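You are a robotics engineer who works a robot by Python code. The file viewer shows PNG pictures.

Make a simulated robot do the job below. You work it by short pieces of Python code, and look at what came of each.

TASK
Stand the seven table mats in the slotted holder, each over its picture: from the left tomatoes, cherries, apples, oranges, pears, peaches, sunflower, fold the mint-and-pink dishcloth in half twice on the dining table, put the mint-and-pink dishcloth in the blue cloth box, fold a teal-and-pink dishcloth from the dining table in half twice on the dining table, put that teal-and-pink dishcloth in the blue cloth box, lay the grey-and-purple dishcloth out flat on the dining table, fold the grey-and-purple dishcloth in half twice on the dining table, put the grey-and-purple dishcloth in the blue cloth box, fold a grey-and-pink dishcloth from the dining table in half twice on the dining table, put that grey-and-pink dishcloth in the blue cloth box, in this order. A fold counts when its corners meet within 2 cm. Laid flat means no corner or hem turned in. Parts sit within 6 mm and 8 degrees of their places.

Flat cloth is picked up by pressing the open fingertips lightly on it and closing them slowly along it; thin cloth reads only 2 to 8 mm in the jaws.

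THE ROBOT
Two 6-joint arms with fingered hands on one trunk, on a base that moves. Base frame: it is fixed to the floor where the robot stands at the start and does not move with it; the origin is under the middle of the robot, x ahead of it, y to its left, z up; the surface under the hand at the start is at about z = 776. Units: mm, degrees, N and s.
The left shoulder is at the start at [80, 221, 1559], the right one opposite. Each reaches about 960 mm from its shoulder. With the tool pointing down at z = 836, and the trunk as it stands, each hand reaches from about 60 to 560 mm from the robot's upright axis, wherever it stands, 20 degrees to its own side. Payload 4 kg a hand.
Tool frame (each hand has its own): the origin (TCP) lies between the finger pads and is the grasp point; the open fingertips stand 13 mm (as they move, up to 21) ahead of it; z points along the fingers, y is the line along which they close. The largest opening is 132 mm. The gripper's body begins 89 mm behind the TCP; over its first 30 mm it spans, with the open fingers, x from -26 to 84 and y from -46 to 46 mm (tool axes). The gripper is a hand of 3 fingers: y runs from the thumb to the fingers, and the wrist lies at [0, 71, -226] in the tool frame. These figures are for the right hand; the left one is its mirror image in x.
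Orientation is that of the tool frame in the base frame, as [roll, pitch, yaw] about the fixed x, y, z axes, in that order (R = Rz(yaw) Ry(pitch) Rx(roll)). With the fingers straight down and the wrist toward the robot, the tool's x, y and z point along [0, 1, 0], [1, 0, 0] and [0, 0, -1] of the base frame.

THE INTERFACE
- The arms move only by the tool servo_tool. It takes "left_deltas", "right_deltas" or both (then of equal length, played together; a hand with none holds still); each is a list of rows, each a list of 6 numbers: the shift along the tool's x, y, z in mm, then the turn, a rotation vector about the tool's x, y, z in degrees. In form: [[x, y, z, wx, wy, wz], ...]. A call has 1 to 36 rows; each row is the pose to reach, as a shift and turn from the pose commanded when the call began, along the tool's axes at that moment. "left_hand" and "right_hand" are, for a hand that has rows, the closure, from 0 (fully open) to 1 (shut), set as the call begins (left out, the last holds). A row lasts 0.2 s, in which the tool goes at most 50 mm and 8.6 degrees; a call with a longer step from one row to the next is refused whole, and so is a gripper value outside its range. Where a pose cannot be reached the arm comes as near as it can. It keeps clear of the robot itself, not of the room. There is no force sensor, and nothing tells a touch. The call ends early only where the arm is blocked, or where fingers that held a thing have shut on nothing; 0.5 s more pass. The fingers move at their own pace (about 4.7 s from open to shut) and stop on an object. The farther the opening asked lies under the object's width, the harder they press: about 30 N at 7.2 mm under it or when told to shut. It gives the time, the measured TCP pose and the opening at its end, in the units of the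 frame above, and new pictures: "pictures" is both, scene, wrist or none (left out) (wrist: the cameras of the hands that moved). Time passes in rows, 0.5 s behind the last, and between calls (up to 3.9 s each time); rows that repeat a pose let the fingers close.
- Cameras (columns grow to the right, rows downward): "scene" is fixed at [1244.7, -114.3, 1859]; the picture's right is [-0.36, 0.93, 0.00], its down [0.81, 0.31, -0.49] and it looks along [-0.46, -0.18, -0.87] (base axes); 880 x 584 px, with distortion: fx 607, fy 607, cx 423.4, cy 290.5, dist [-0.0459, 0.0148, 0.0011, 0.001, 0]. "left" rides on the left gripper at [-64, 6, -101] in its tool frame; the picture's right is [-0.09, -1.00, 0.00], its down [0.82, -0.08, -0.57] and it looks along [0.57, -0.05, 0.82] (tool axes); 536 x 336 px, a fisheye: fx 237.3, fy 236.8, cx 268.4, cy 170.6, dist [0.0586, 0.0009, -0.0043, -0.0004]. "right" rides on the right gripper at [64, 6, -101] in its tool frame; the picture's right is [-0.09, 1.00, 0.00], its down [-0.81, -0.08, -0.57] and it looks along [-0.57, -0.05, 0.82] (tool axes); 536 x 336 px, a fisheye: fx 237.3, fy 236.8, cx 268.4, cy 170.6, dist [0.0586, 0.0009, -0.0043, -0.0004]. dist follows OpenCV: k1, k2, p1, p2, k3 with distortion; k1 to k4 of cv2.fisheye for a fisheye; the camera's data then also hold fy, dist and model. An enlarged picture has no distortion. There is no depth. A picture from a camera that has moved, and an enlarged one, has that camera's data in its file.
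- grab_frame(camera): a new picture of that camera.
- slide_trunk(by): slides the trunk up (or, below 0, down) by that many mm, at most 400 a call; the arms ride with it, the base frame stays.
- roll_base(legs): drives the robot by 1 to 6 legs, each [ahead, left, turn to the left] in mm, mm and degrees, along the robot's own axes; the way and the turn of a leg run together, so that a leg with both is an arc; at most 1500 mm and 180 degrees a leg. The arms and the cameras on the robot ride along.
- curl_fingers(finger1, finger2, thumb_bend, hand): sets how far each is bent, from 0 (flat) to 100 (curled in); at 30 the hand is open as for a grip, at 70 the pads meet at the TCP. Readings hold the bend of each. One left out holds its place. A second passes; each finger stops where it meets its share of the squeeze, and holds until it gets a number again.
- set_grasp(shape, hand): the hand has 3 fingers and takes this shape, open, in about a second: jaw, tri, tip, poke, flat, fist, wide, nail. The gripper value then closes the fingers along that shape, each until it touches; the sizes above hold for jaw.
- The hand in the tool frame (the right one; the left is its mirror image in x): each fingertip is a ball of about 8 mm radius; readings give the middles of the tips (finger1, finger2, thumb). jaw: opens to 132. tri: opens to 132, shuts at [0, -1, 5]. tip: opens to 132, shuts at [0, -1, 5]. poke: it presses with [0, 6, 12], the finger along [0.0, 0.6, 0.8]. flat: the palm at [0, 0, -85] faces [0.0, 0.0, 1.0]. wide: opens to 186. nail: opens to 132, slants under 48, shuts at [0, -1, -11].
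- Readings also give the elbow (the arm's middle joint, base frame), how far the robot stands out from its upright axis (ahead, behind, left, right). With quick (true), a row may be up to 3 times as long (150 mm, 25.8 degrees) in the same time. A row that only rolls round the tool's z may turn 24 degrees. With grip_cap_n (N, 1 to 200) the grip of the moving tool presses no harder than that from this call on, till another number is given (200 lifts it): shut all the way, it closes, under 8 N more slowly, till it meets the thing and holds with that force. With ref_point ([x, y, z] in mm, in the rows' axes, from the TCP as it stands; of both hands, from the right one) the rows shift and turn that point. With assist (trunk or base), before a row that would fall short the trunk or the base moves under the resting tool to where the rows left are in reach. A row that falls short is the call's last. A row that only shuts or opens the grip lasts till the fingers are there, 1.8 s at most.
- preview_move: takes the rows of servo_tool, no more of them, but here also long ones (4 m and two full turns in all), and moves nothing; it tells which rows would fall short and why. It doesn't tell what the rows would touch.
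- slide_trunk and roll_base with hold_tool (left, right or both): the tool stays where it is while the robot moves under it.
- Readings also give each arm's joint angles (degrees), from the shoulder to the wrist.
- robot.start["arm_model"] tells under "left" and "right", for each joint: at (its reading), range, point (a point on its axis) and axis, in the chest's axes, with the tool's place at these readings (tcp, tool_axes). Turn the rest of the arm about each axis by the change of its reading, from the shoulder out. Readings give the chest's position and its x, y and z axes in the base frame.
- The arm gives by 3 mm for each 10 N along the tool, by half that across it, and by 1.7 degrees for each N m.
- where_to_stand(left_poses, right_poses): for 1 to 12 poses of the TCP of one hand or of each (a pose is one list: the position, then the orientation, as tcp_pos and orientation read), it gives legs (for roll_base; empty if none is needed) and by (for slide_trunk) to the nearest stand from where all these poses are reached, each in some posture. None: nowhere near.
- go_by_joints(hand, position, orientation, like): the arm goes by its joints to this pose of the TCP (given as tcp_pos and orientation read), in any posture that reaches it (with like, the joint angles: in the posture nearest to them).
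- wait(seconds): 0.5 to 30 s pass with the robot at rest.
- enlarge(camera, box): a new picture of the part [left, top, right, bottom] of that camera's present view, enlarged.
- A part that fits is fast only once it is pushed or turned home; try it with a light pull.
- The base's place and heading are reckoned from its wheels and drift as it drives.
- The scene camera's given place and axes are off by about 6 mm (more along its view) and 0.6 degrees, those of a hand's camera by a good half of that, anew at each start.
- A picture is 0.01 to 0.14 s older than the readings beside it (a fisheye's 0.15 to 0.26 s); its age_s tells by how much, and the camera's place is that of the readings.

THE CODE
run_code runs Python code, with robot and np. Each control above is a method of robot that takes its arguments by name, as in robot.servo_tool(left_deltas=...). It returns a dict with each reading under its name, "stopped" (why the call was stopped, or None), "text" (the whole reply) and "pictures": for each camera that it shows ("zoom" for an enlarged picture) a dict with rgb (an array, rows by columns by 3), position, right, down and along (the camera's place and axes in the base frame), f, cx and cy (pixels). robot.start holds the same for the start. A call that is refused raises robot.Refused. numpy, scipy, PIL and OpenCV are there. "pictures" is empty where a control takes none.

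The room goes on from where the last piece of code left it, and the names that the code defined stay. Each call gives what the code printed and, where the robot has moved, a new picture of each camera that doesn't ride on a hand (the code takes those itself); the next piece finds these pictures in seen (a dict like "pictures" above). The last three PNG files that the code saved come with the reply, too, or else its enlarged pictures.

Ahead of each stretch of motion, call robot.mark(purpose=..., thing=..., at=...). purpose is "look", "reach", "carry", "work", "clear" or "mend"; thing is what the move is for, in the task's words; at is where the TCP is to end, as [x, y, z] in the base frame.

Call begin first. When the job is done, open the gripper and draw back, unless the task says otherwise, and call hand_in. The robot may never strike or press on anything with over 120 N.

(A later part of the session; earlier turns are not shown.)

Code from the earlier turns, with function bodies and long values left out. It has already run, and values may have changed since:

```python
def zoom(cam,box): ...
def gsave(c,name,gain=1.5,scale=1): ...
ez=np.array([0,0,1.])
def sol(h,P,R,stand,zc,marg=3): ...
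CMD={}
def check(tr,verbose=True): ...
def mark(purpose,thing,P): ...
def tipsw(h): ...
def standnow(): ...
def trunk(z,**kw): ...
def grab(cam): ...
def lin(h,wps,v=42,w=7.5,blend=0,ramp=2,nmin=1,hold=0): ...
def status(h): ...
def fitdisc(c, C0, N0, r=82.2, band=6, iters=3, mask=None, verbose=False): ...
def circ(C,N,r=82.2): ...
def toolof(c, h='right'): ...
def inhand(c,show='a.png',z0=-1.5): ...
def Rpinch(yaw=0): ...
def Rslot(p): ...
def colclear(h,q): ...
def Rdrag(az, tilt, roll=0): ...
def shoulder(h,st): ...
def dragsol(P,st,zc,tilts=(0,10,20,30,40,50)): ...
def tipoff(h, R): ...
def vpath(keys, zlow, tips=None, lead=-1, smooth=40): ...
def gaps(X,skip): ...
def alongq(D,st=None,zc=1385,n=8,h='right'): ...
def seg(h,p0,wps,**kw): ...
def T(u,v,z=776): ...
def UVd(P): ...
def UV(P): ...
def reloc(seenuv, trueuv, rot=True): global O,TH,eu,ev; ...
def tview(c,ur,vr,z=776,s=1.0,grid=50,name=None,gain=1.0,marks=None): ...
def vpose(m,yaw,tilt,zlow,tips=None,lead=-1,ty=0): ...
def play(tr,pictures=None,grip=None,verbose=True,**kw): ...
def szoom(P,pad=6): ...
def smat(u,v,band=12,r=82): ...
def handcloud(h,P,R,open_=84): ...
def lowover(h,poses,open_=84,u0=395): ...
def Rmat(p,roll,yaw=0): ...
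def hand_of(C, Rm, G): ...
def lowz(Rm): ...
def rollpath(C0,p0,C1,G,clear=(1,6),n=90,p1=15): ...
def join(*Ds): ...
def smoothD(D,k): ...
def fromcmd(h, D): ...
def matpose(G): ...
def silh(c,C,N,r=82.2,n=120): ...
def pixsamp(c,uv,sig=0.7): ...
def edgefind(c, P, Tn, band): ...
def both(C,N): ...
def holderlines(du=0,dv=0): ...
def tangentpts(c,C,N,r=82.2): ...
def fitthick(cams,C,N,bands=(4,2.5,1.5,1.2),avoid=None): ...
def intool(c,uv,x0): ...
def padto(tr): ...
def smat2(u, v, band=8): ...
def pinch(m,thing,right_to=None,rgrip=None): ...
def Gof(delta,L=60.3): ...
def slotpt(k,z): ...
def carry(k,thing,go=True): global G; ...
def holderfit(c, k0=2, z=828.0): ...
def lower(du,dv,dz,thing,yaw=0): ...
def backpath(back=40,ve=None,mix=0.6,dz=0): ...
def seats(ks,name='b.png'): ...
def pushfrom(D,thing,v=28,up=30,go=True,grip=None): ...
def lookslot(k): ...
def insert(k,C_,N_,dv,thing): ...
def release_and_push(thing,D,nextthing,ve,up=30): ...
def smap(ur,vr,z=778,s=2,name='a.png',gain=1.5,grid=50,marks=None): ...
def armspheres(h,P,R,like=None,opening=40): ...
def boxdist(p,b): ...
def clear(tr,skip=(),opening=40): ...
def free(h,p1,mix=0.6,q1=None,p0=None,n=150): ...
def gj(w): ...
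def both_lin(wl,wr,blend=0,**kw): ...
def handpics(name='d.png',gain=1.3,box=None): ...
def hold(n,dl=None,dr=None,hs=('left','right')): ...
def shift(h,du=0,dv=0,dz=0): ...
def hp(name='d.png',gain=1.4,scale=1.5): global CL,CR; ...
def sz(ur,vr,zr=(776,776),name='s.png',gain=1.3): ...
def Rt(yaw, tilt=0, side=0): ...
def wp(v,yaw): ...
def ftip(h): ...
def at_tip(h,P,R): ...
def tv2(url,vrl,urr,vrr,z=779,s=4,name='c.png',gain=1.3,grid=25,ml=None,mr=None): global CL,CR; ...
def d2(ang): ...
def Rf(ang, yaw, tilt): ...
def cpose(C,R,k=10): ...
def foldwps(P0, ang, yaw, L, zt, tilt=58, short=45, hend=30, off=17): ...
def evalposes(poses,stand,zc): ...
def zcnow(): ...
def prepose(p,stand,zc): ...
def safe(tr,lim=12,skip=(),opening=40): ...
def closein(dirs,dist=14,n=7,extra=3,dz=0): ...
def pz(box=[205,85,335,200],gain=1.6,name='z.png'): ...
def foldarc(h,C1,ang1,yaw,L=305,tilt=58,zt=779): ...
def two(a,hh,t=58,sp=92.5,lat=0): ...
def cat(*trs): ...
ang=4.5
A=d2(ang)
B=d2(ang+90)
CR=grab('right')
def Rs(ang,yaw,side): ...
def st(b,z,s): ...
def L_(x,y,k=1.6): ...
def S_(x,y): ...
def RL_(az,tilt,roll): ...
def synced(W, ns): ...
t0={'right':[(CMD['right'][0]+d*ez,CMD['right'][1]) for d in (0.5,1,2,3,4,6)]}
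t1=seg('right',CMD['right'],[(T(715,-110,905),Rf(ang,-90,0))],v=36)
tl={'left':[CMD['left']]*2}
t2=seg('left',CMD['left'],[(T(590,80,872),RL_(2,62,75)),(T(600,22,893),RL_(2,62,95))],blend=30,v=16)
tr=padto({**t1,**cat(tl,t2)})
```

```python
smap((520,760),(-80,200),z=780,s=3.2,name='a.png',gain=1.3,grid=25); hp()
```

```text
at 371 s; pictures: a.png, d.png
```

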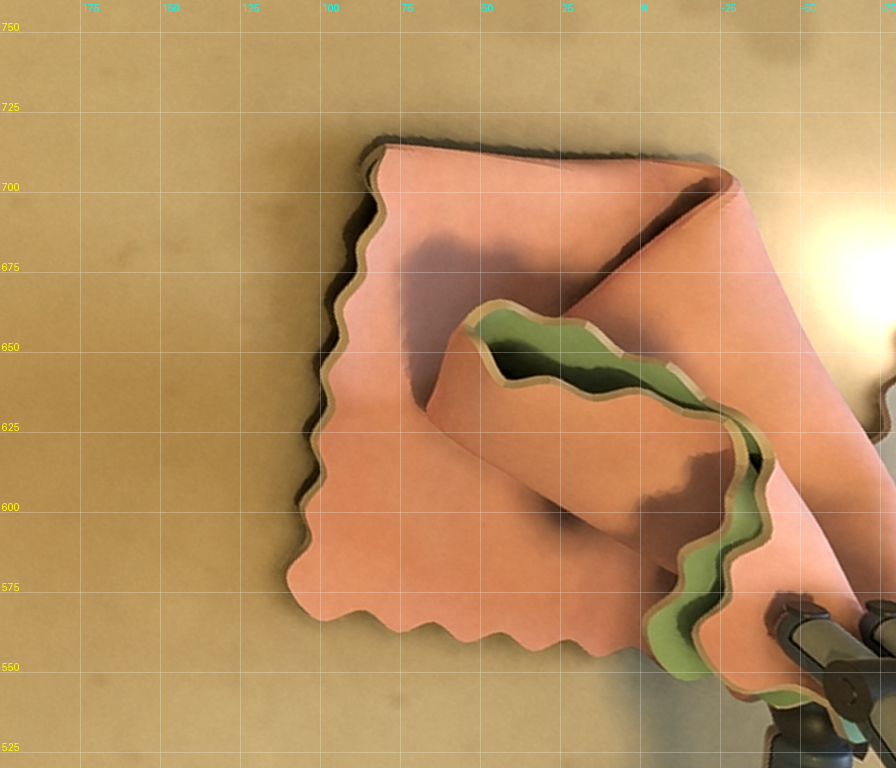

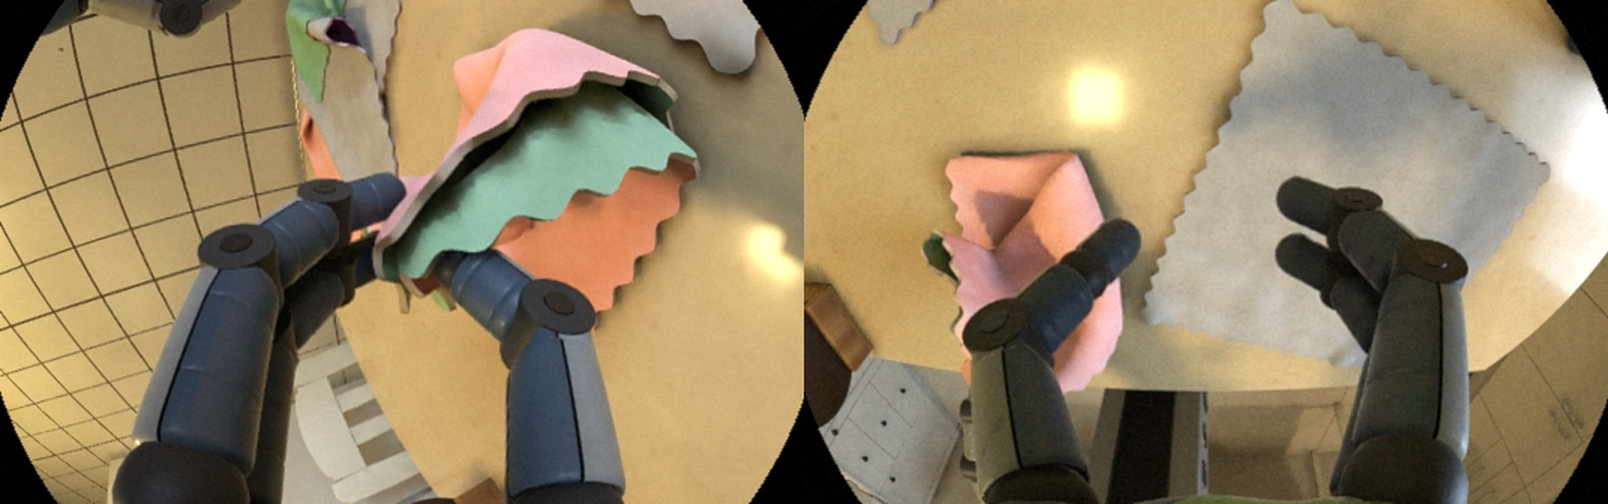

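```python
smap((540,730),(-20,130),z=779,s=5,name='a.png',gain=1.5,grid=0)
z=zoom('left',[360,80,490,240]); gsave(z,'z.png',1.5,1.6)
z=zoom('right',[70,80,200,200]); gsave(z,'z2.png',1.2,1.5)
```

```text
at 371 s; pictures: a.png, z.png, z2.png
```

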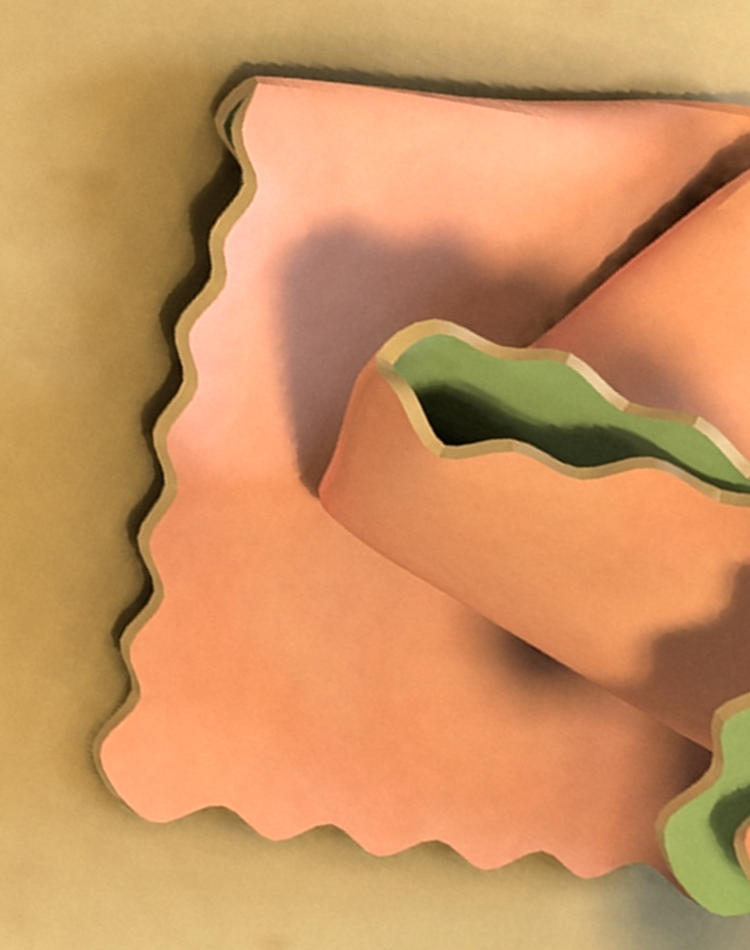

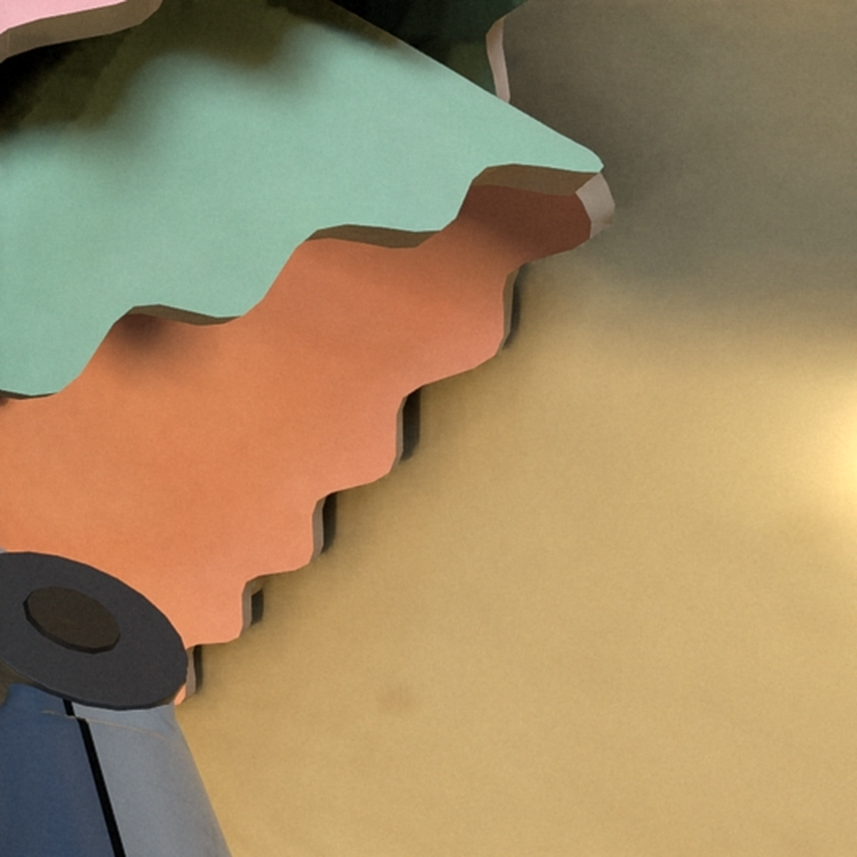

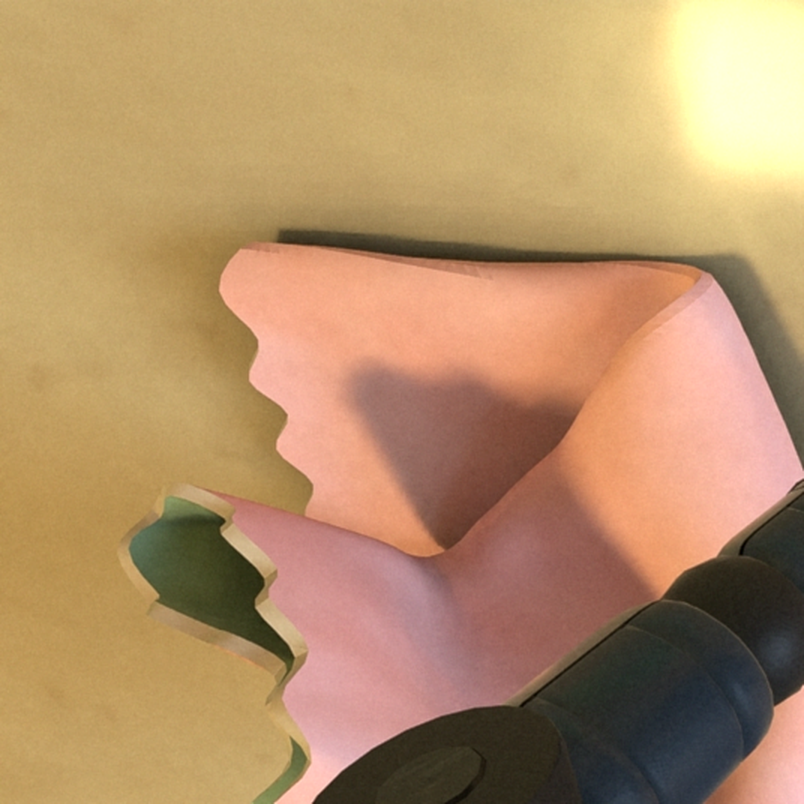

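```python
t2=seg('left',CMD['left'],[(T(590,85,868),RL_(2,62,75)),(T(580,140,822),RL_(2,62,62))],blend=30,v=20)
t1=cat({'right':[CMD['right']]*4},seg('right',CMD['right'],[(T(700,30,900),Rf(ang,-90,0)),(T(688,130,865),Rf(ang,-90,0))],blend=40,v=32))
tr=padto({**t1,**t2}); check(tr)
if safe(tr,opening=30):
    mark('mend','mint-and-pink dishcloth',tr['right'][-1][0]); play(tr,grip={'right':gj(46)})
```

```text
right 14 rows; q end [-17.7  23.2  81.2  37.  -88.  115.2] min [ -17.7   20.1   81.2   37.  -110.8  100.5] max [  9.5  23.2  92.4  43.3 -88.  115.2] maxstep 3.6 elbow/wrist end [ 386.2  -87.5 1041.3  693.6   59.  1090.4] low z [1031.9 1090.4]
left 14 rows; q end [-30.5 -17.2 110.5   6.7 -63.4  41.4] min [-50.7 -17.2 107.6 -16.9 -92.4  39.9] max [-30.5  -0.6 112.6   6.7 -63.4  44.9] maxstep 4.0 elbow/wrist end [  92.2  300.3 1001.1  409.2  167.8  982.9] low z [993.8 982.9]
clear: {'table left': 19, 'arms': 55}
right at [688.2 130.  864.7] err [ 0.2 -0.  -0.3] ang [ 0.2 -0.1 -0.1] w 45.6 t 374.8
left at [580.4 139.9 821.3] err [ 0.4 -0.1 -0.7] ang [ 0.   0.1 -0. ] w 0.0 t 374.8
at 375 s; pictures: scene
```

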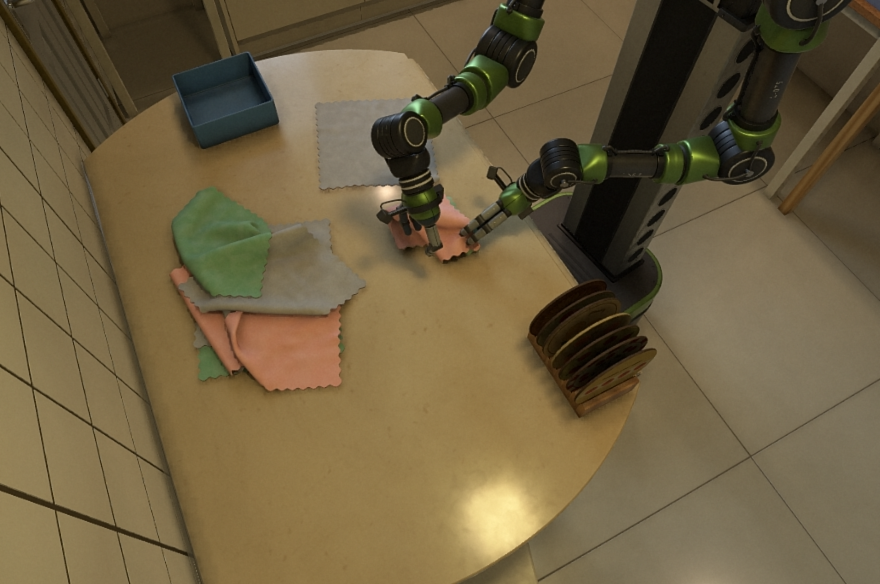

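```python
smap((520,760),(-60,220),z=783,s=3.2,name='a.png',gain=1.3,grid=25); hp()
tview(CR,(520,760),(-60,220),z=783,s=3.2,name='b.png',gain=1.3,grid=25);
```

```text
at 375 s; pictures: a.png, d.png, b.png
```

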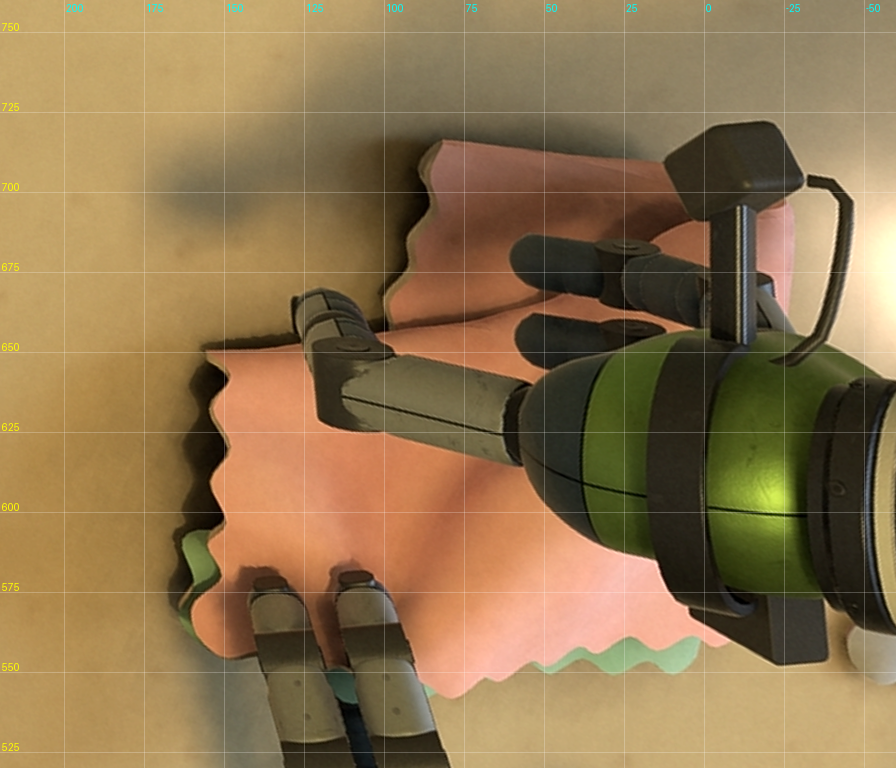

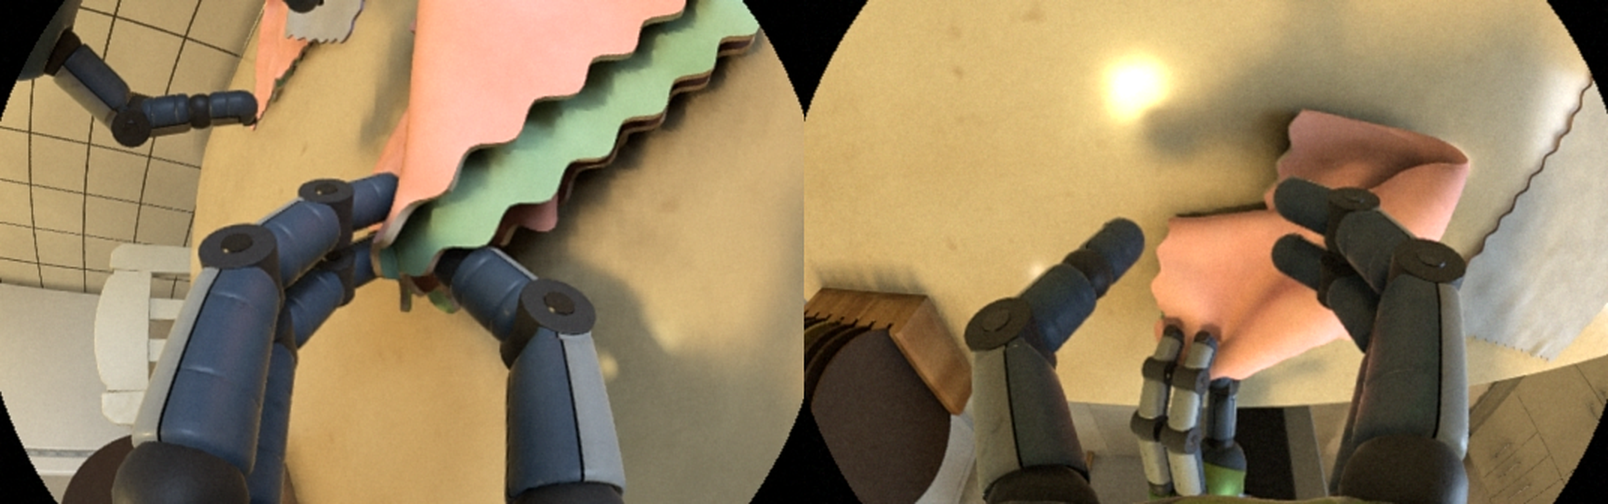

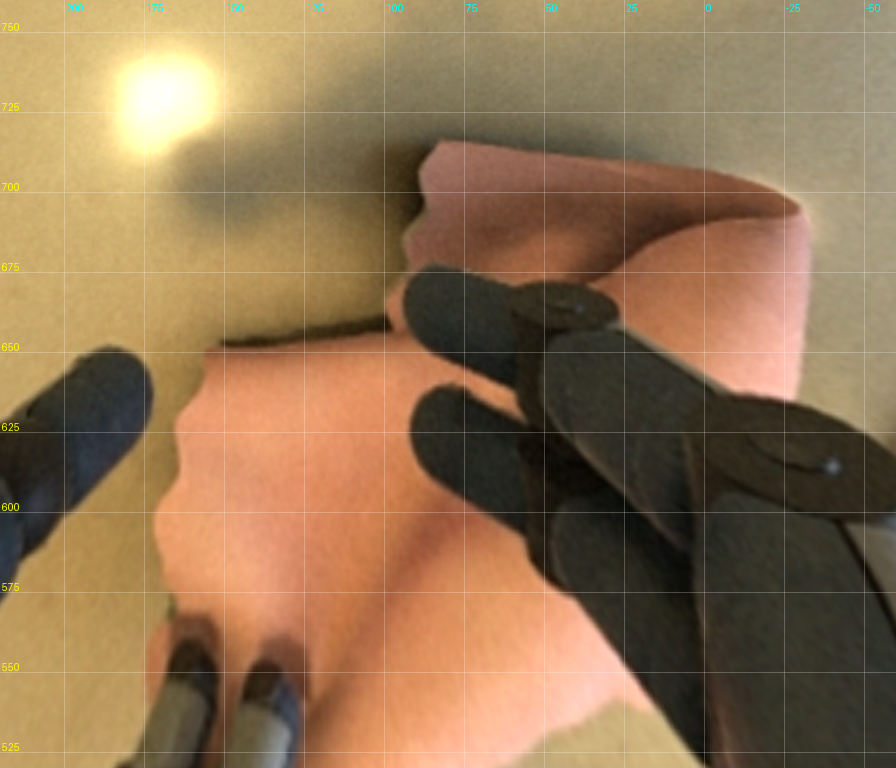

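```python
Rr=Rf(ang,-90,0)
wl=[(T(600,150,880),RL_(2,62,66)),(T(655,172,908),RL_(2,62,70)),(T(632,176,862),RL_(2,62,66)),(T(580,172,821),RL_(2,62,60))]
wr=[(T(725,70,905),Rr),(T(745,45,920),Rr),(T(735,70,905),Rr),(T(700,150,862),Rr)]
tr=synced({'left':wl,'right':wr},[4,3,4,6]); check(tr)
if safe(tr,opening=30):
    mark('mend','mint-and-pink dishcloth',wl[-1][0]); play(tr)
```

```text
left 17 rows; q end [-23.8 -18.9 111.4  11.6 -63.   34.8] min [-30.7 -18.9 111.    5.4 -83.4  29.8] max [-21.5  -5.7 118.   11.6 -63.   41.6] maxstep 4.1 elbow/wrist end [  78.4  296.1 1003.2  408.5  201.8  980.9] low z [993.5 980.9]
right 17 rows; q end [-18.9  26.4  75.8  36.8 -85.4 114.7] min [-18.9  23.4  75.8  36.8 -99.  110.9] max [ -6.9  28.8  83.2  40.  -85.4 114.8] maxstep 2.5 elbow/wrist end [ 399.9  -74.8 1052.   705.6   79.  1087.4] low z [1042.1 1087.4]
clear: {'col left': 59, 'table left': 18}
left at [580.5 171.5 820.9] err [ 0.5 -0.5 -0.1] ang [ 0.1 -0.1  0. ] w 0.0 t 378.8
right at [700.8 150.6 861.2] err [ 0.8  0.6 -0.8] ang [ 0.2 -0.1 -0.1] w 45.6 t 378.8
at 379 s; pictures: scene
```

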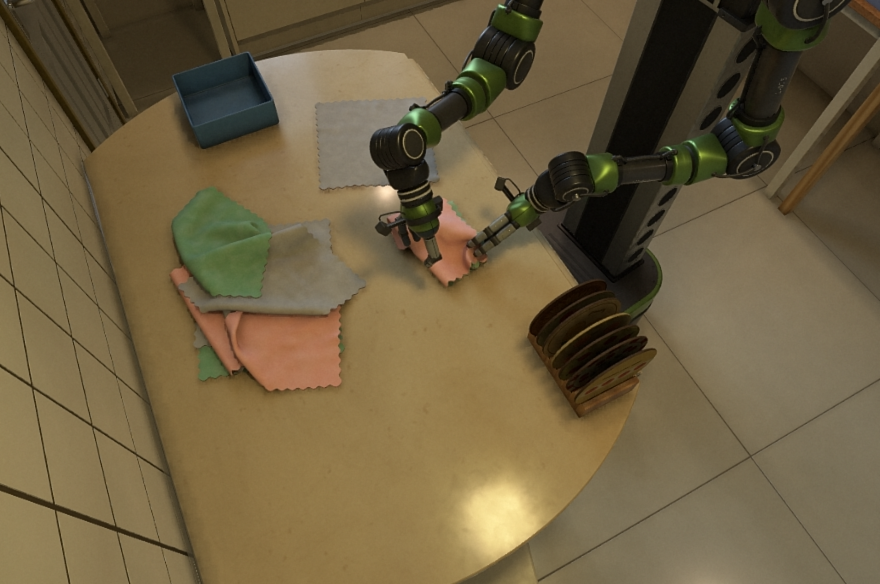

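```python
smap((520,760),(-30,250),z=783,s=3.2,name='a.png',gain=1.3,grid=25); hp()
tview(CR,(520,760),(-30,250),z=783,s=3.2,name='b.png',gain=1.3,grid=25);
```

```text
at 379 s; pictures: a.png, d.png, b.png
```

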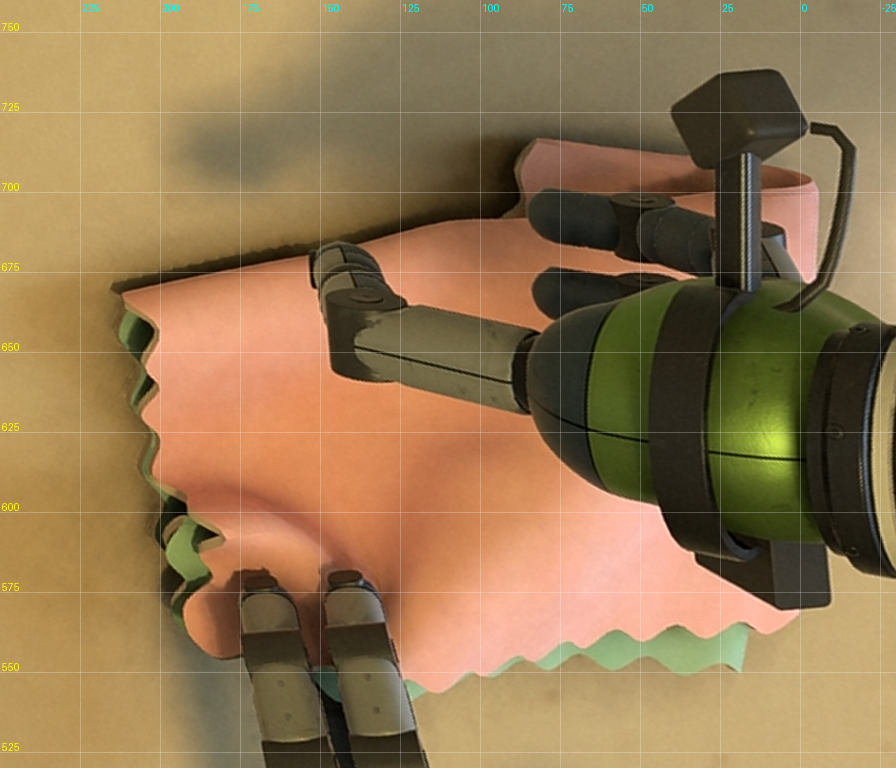

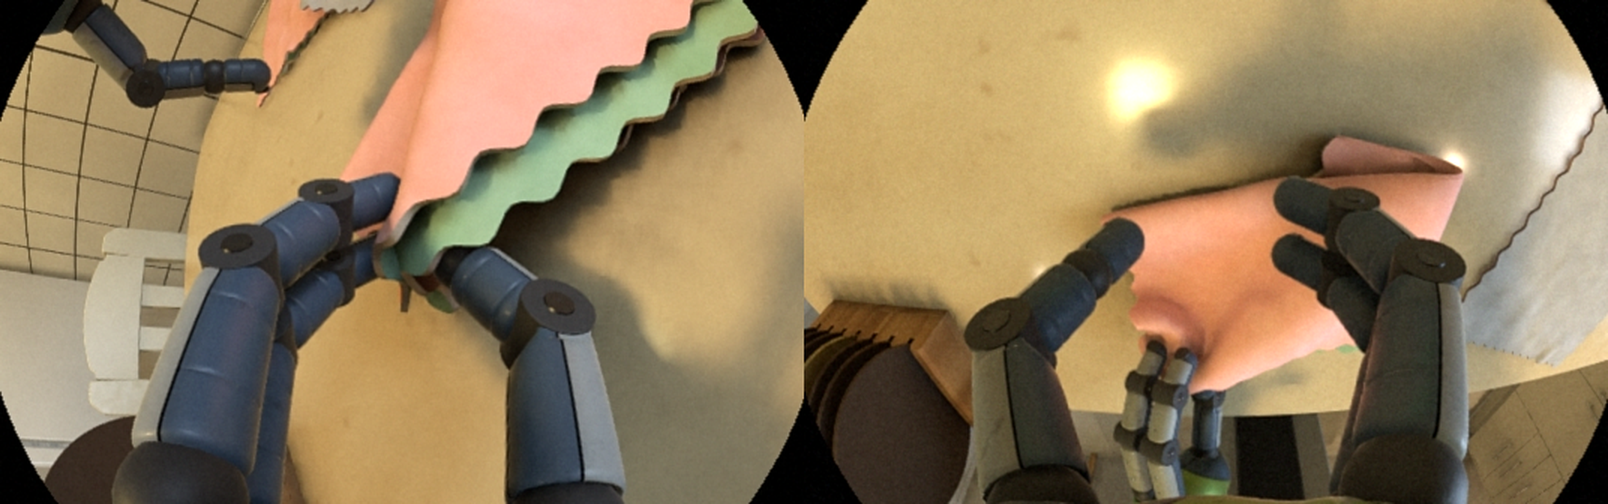

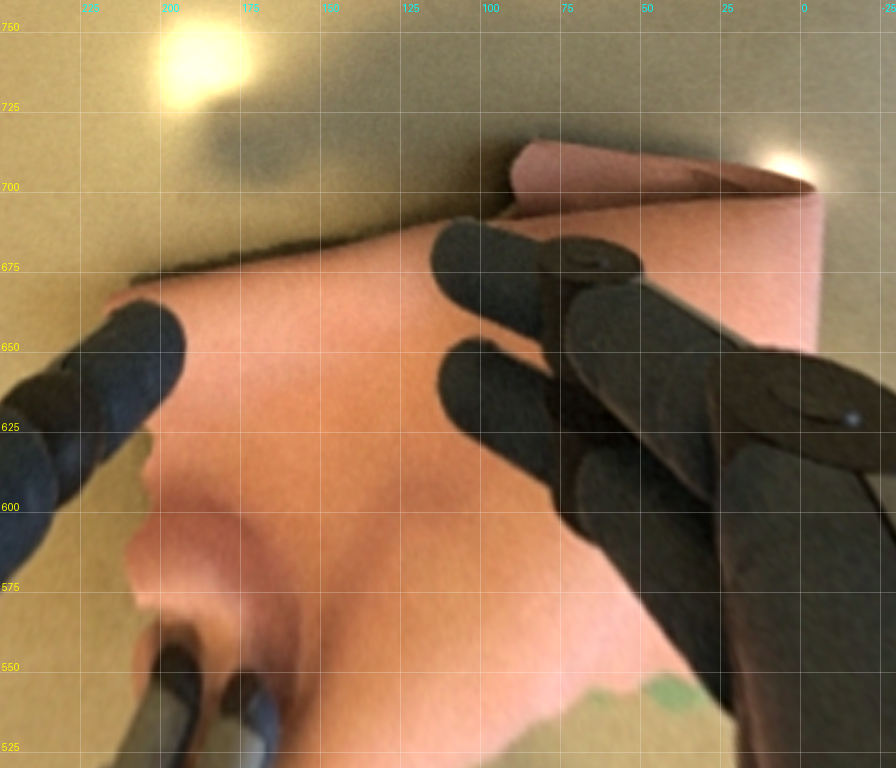

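```python
Rr=Rf(11,-90,0); PP=T(651,162,794.0)
tr=synced({'left':[(T(572,171,821),CMD['left'][1]),(T(566,170,821),CMD['left'][1])],'right':[(PP+30*ez,Rr),(PP,Rr)]},[4,4]); check(tr)
if safe(tr,opening=46):
    mark('mend','mint-and-pink dishcloth',PP); play(tr); status('right')
CR=grab('right'); tview(CR,(580,720),(90,230),z=781,s=5,name='b.png',gain=1.3,grid=25,marks=UV(tipsw('right')));
```

```text
left 8 rows; q end [-25.1 -20.9 112.9  10.9 -62.2  36.2] min [-25.1 -20.9 111.5  10.9 -62.9  34.9] max [-23.9 -19.1 112.9  11.5 -62.2  36.2] maxstep 0.6 elbow/wrist end [  66.9  301.9 1006.3  394.5  199.8  980.9] low z [1003.4  980.9]
right 8 rows; q end [-22.2  20.9  72.9  38.2 -80.7 107.1] min [-22.2  20.8  72.9  37.  -85.8 107.1] max [-19.4  25.4  78.6  38.2 -80.7 114.1] maxstep 2.0 elbow/wrist end [ 367.1  -80.2 1034.2  664.7   91.9 1019.3] low z [1034.1 1019.3]
clear: {'table left': 15, 'table right': 39, 'arms': 32}
left at [566.9 169.2 821. ] err [ 0.9 -0.8  0. ] ang [ 0.1 -0.1  0. ] w 0.0 t 380.7
right at [651.7 162.1 794.9] err [0.7 0.1 0.9] ang [-0.2  0.2  0. ] w 45.4 t 380.7
right tips [[11.7, 31.2, 5.8], [-11.9, 31.0, 5.4], [0.1, -32.0, 4.8]] low z [781.2 781.6 781. ] bend [56.0, 56.0, 56.0]
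at 381 s; pictures: scene, b.png
```

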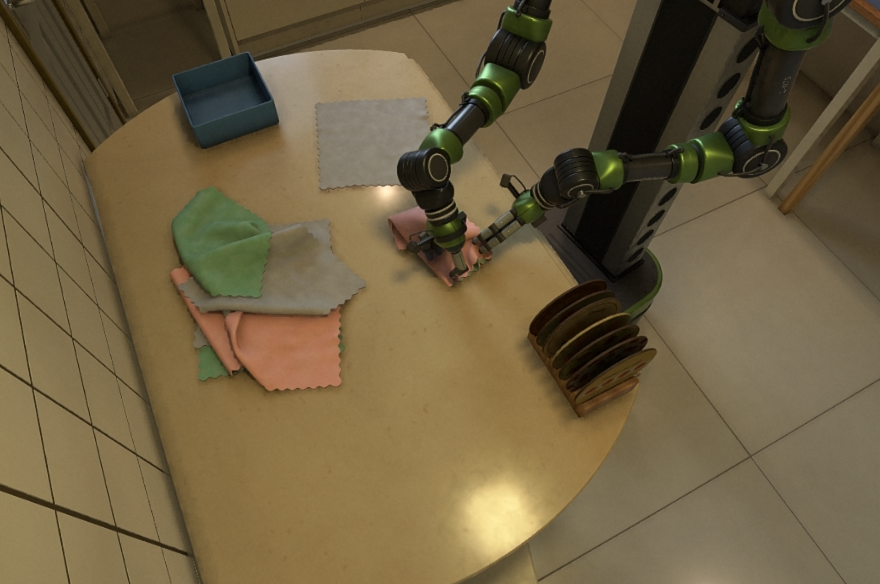

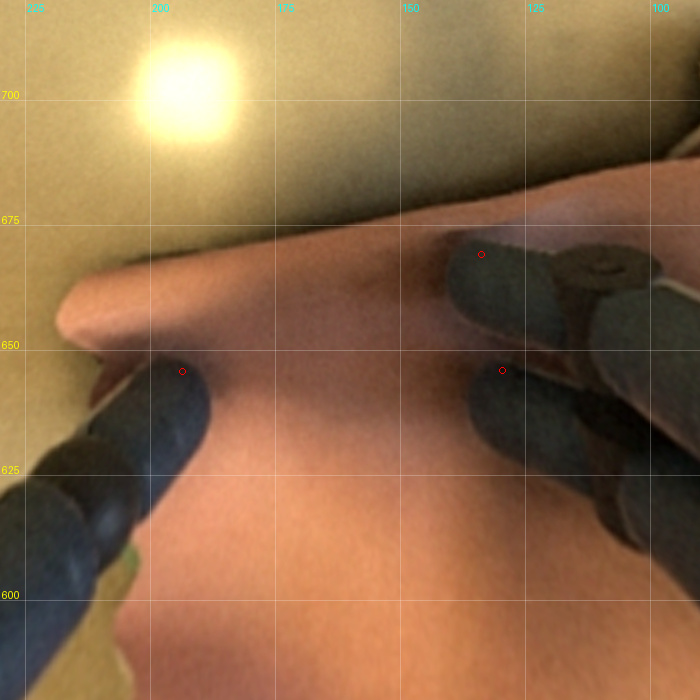

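```python
play(hold(6,dr=0.5*ez,hs=('right',)),grip={'right':1},grip_cap_n=7); status('right')
```

```text
right at [651.9 161.7 795. ] err [ 0.9 -0.3  0.5] ang [-0.2  0.1  0. ] w 0.0 t 384.8
right tips [[12.5, 7.5, 5.5], [-12.1, 9.2, 6.0], [0.2, -10.2, 4.8]] low z [781.5 781.  781.2] bend [69.0, 69.0, 70.0]
at 385 s; pictures: scene
```

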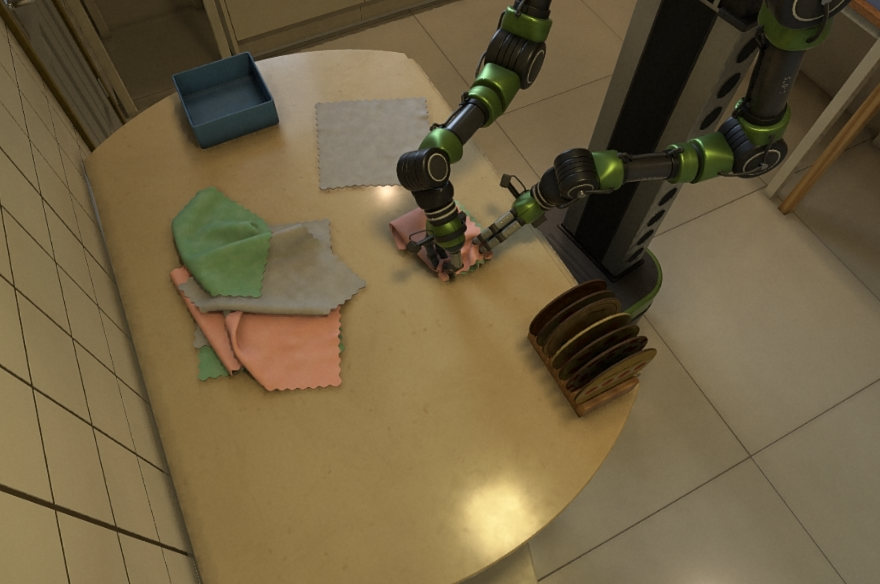

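```python
hp(); sz((520,720),(80,240),(776,860),'s.png',1.4)
for z in (1030,1060):
  for v in (170,60):
    for t in (0,8):
        q=sol('right',T(670,v,z),Rf(ang,-90,t),standnow(),zcnow(),marg=0); ql=sol('left',T(575,v+12,z),RL_(2,62,100),standnow(),zcnow(),marg=0)
        print(z,v,t,None if q is None else q.round(),None if ql is None else ql.round())
```

```text
1030 170 0 [ -22.   33.   94.   37. -104.  132.] [ -31.   -7.  139.  -17. -114.    9.]
1030 170 8 [ -24.   29.  101.   32. -101.  129.] [ -31.   -7.  139.  -17. -114.    9.]
1030 60 0 [ -11.   27.  105.   43. -113.  128.] None
1030 60 8 [ -12.   23.  111.   39. -109.  124.] None
1060 170 0 [ -22.   35.   96.   37. -107.  135.] None
1060 170 8 [ -24.   32.  102.   33. -104.  131.] None
1060 60 0 None None
1060 60 8 [ -12.   26.  112.   40. -113.  127.] None
at 385 s; pictures: d.png, s.png
```

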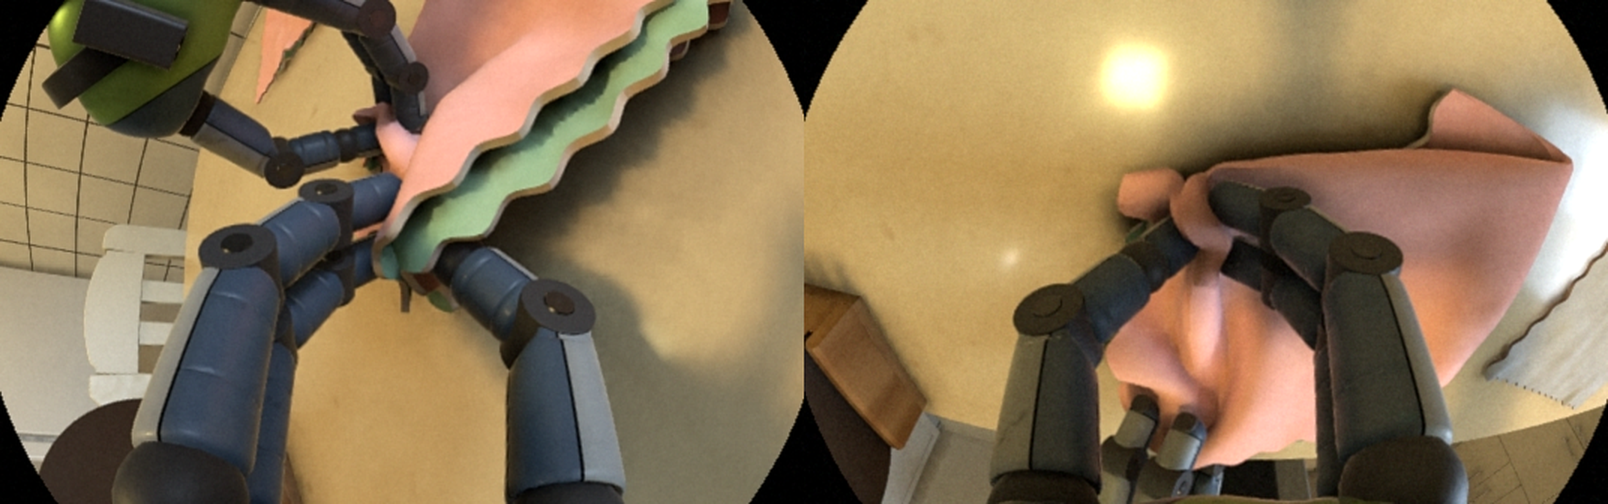

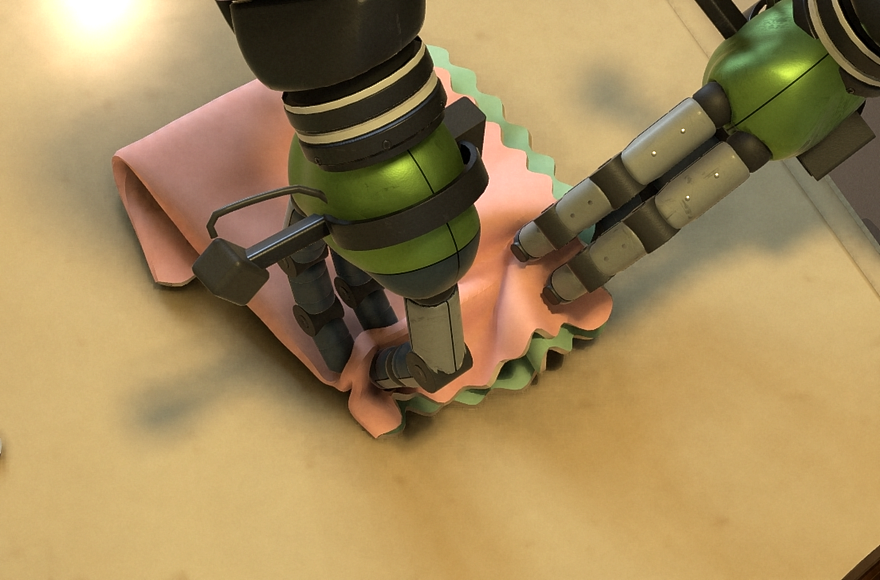

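```python
def pair(u,v,z,tr_=0,tl=62,roll=62,dv=12,dz=13,sp=90):
    P=T(u,v,z); return (P-sp*A+dv*B+dz*ez,RL_(2,tl,roll)),(P,Rf(ang,-90,tr_))
W=[pair(660,135,850,0,64,68,14,18),pair(672,110,930,3,70,78),pair(678,140,1000,6,76,85),pair(680,170,1032,6,78,85)]
tr=synced({'left':[w[0] for w in W],'right':[w[1] for w in W]},[4,4,4,3]); check(tr); print(safe(tr,opening=8))
W2=[pair(680,110,1005,6,78,85),pair(680,50,955,5,74,85),pair(680,-5,895,3,70,85)]
print(evalposes([('left',)+w[0] for w in W2]+[('right',)+w[1] for w in W2],standnow(),zcnow()))
```

```text
left 15 rows; q end [-31.6 -14.9 139.3 -12.6 -88.2  24.8] min [-40.7 -20.7 113.3 -15.2 -88.2  24.8] max [-25.8 -14.2 139.3  10.1 -62.9  41.7] maxstep 3.6 elbow/wrist end [ 105.8  296.5  998.1  383.3  174.3 1160.7] low z [997.5 984.5]
right 15 rows; q end [ -22.8   30.9   98.3   33.7 -101.7  129.2] min [ -22.8   19.2   74.1   33.7 -101.7  108.2] max [-16.7  30.9 100.2  37.9 -81.  129.2] maxstep 3.6 elbow/wrist end [ 413.9  -50.1 1069.   662.    97.5 1256.1] low z [1029.6 1024.1]
clear: {'table left': 23, 'table right': 43, 'arms': 45}
True
(12, 74, 83, [])
at 385 s; pictures: none, as the robot has not moved
```

```python
mark('mend','mint-and-pink dishcloth',W[-1][1][0]); play(tr,grip_cap_n=12)
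```

```text
left at [ 590.   175.2 1044.6] err [ 0.7  0.3 -0.4] ang [-0.1  0.3  0. ] w 0.0 t 388.6
right at [ 680.5  169.9 1031.7] err [ 0.5 -0.1 -0.3] ang [-0.1 -0.2  0.2] w 0.0 t 388.6
at 389 s; pictures: scene
```

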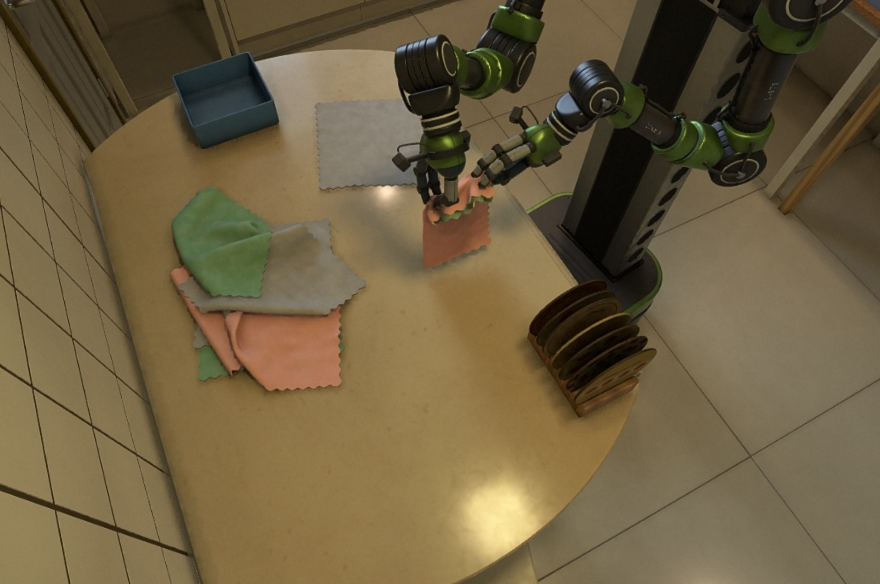

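```python
hp(); SZ=sz((540,730),(110,230),(776,1040),'s.png',1.4)
SZ=sz((540,730),(120,210),(776,830),'z.png',1.5)
```

```text
at 390 s; pictures: d.png, s.png, z.png
```

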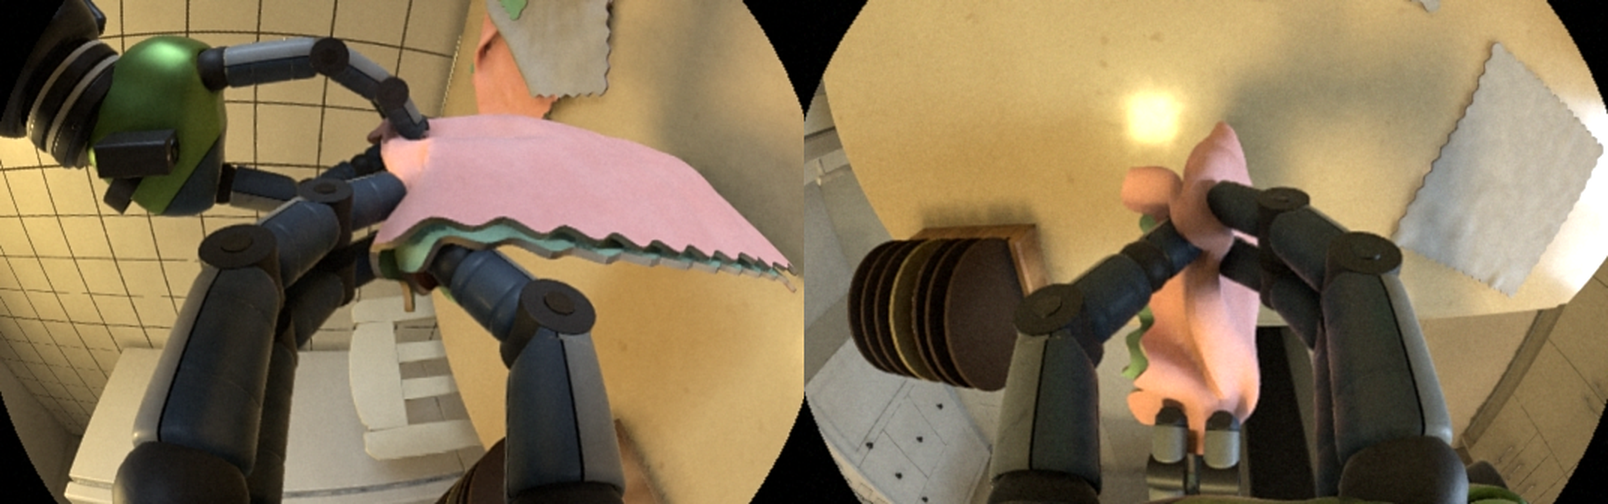

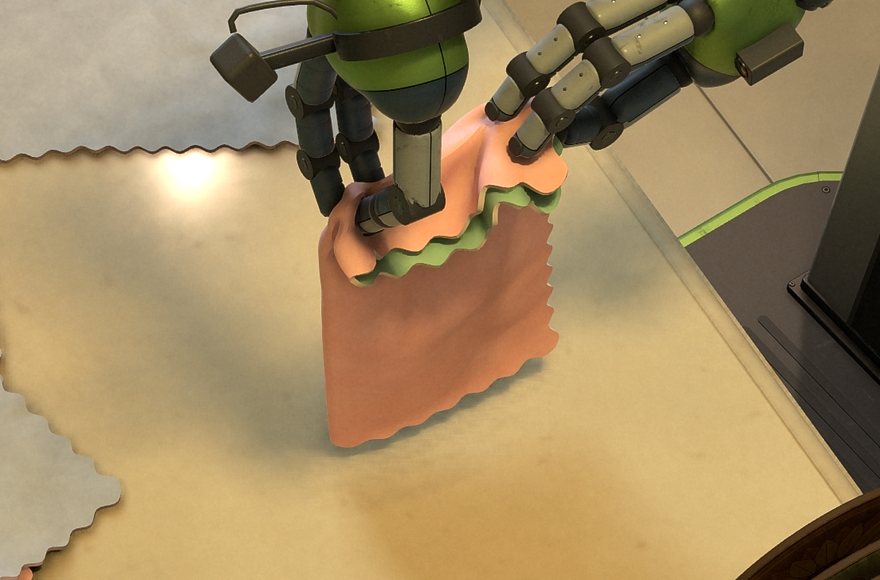

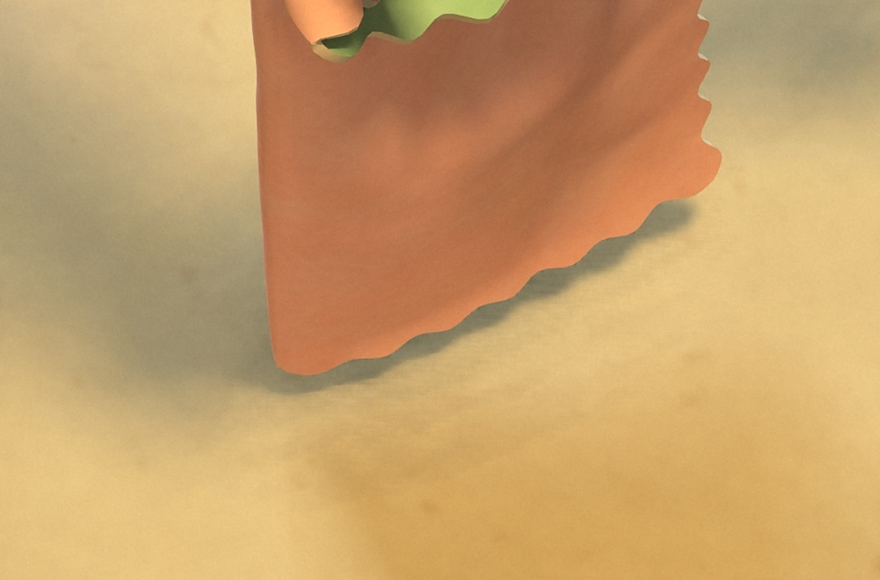

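```python
W=[pair(700,200,1028,6,78,85),pair(705,195,1019,6,78,85),pair(705,140,1000,6,78,85),pair(705,105,980,6,76,85),pair(705,20,890,3,70,80)]
tr=synced({'left':[w[0] for w in W],'right':[w[1] for w in W]},[4,2,5,3,8]); check(tr)
if safe(tr,opening=8):
    mark('work','mint-and-pink dishcloth',W[-1][1][0]); play(tr)
```

```text
left 22 rows; q end [-50.1  -3.  107.8 -16.1 -78.3  49.8] min [-50.1 -14.9 107.8 -17.7 -88.   18.4] max [-23.7  -3.  139.3  -7.9 -78.3  49.8] maxstep 2.9 elbow/wrist end [ 174.5  260.4  994.   426.2   31.5 1045.3] low z [ 993.5 1045.3]
right 22 rows; q end [ -5.5  19.   91.8  39.7 -98.  108. ] min [ -24.4   19.    89.6   32.6 -101.2  108. ] max [ -5.5  34.8  97.4  39.7 -96.8 129.2] maxstep 2.7 elbow/wrist end [ 374.7 -128.3 1029.   698.8  -51.6 1115.3] low z [1029.  1115.3]
clear: {'arms': 17}
left at [615.5  23.7 903.2] err [ 1.2 -1.2  0.2] ang [-0.1 -0.1  0. ] w 0.0 t 395.5
right at [705.3  19.6 889.5] err [ 0.3 -0.4 -0.5] ang [ 0.2  0.1 -0. ] w 0.0 t 395.5
at 396 s; pictures: scene
```

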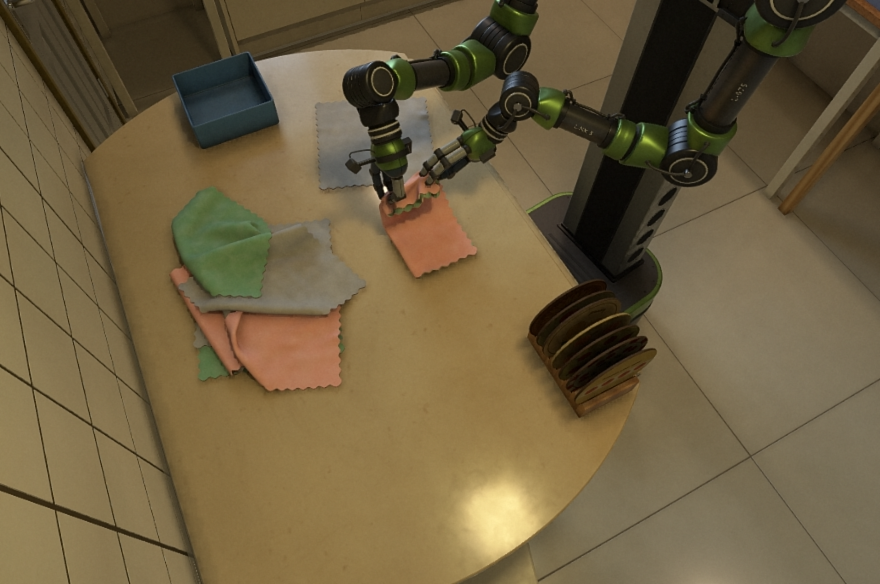

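```python
smap((540,780),(-60,220),z=780,s=3.4,name='a.png',gain=1.3,grid=25); hp()
```

```text
at 396 s; pictures: a.png, d.png
```

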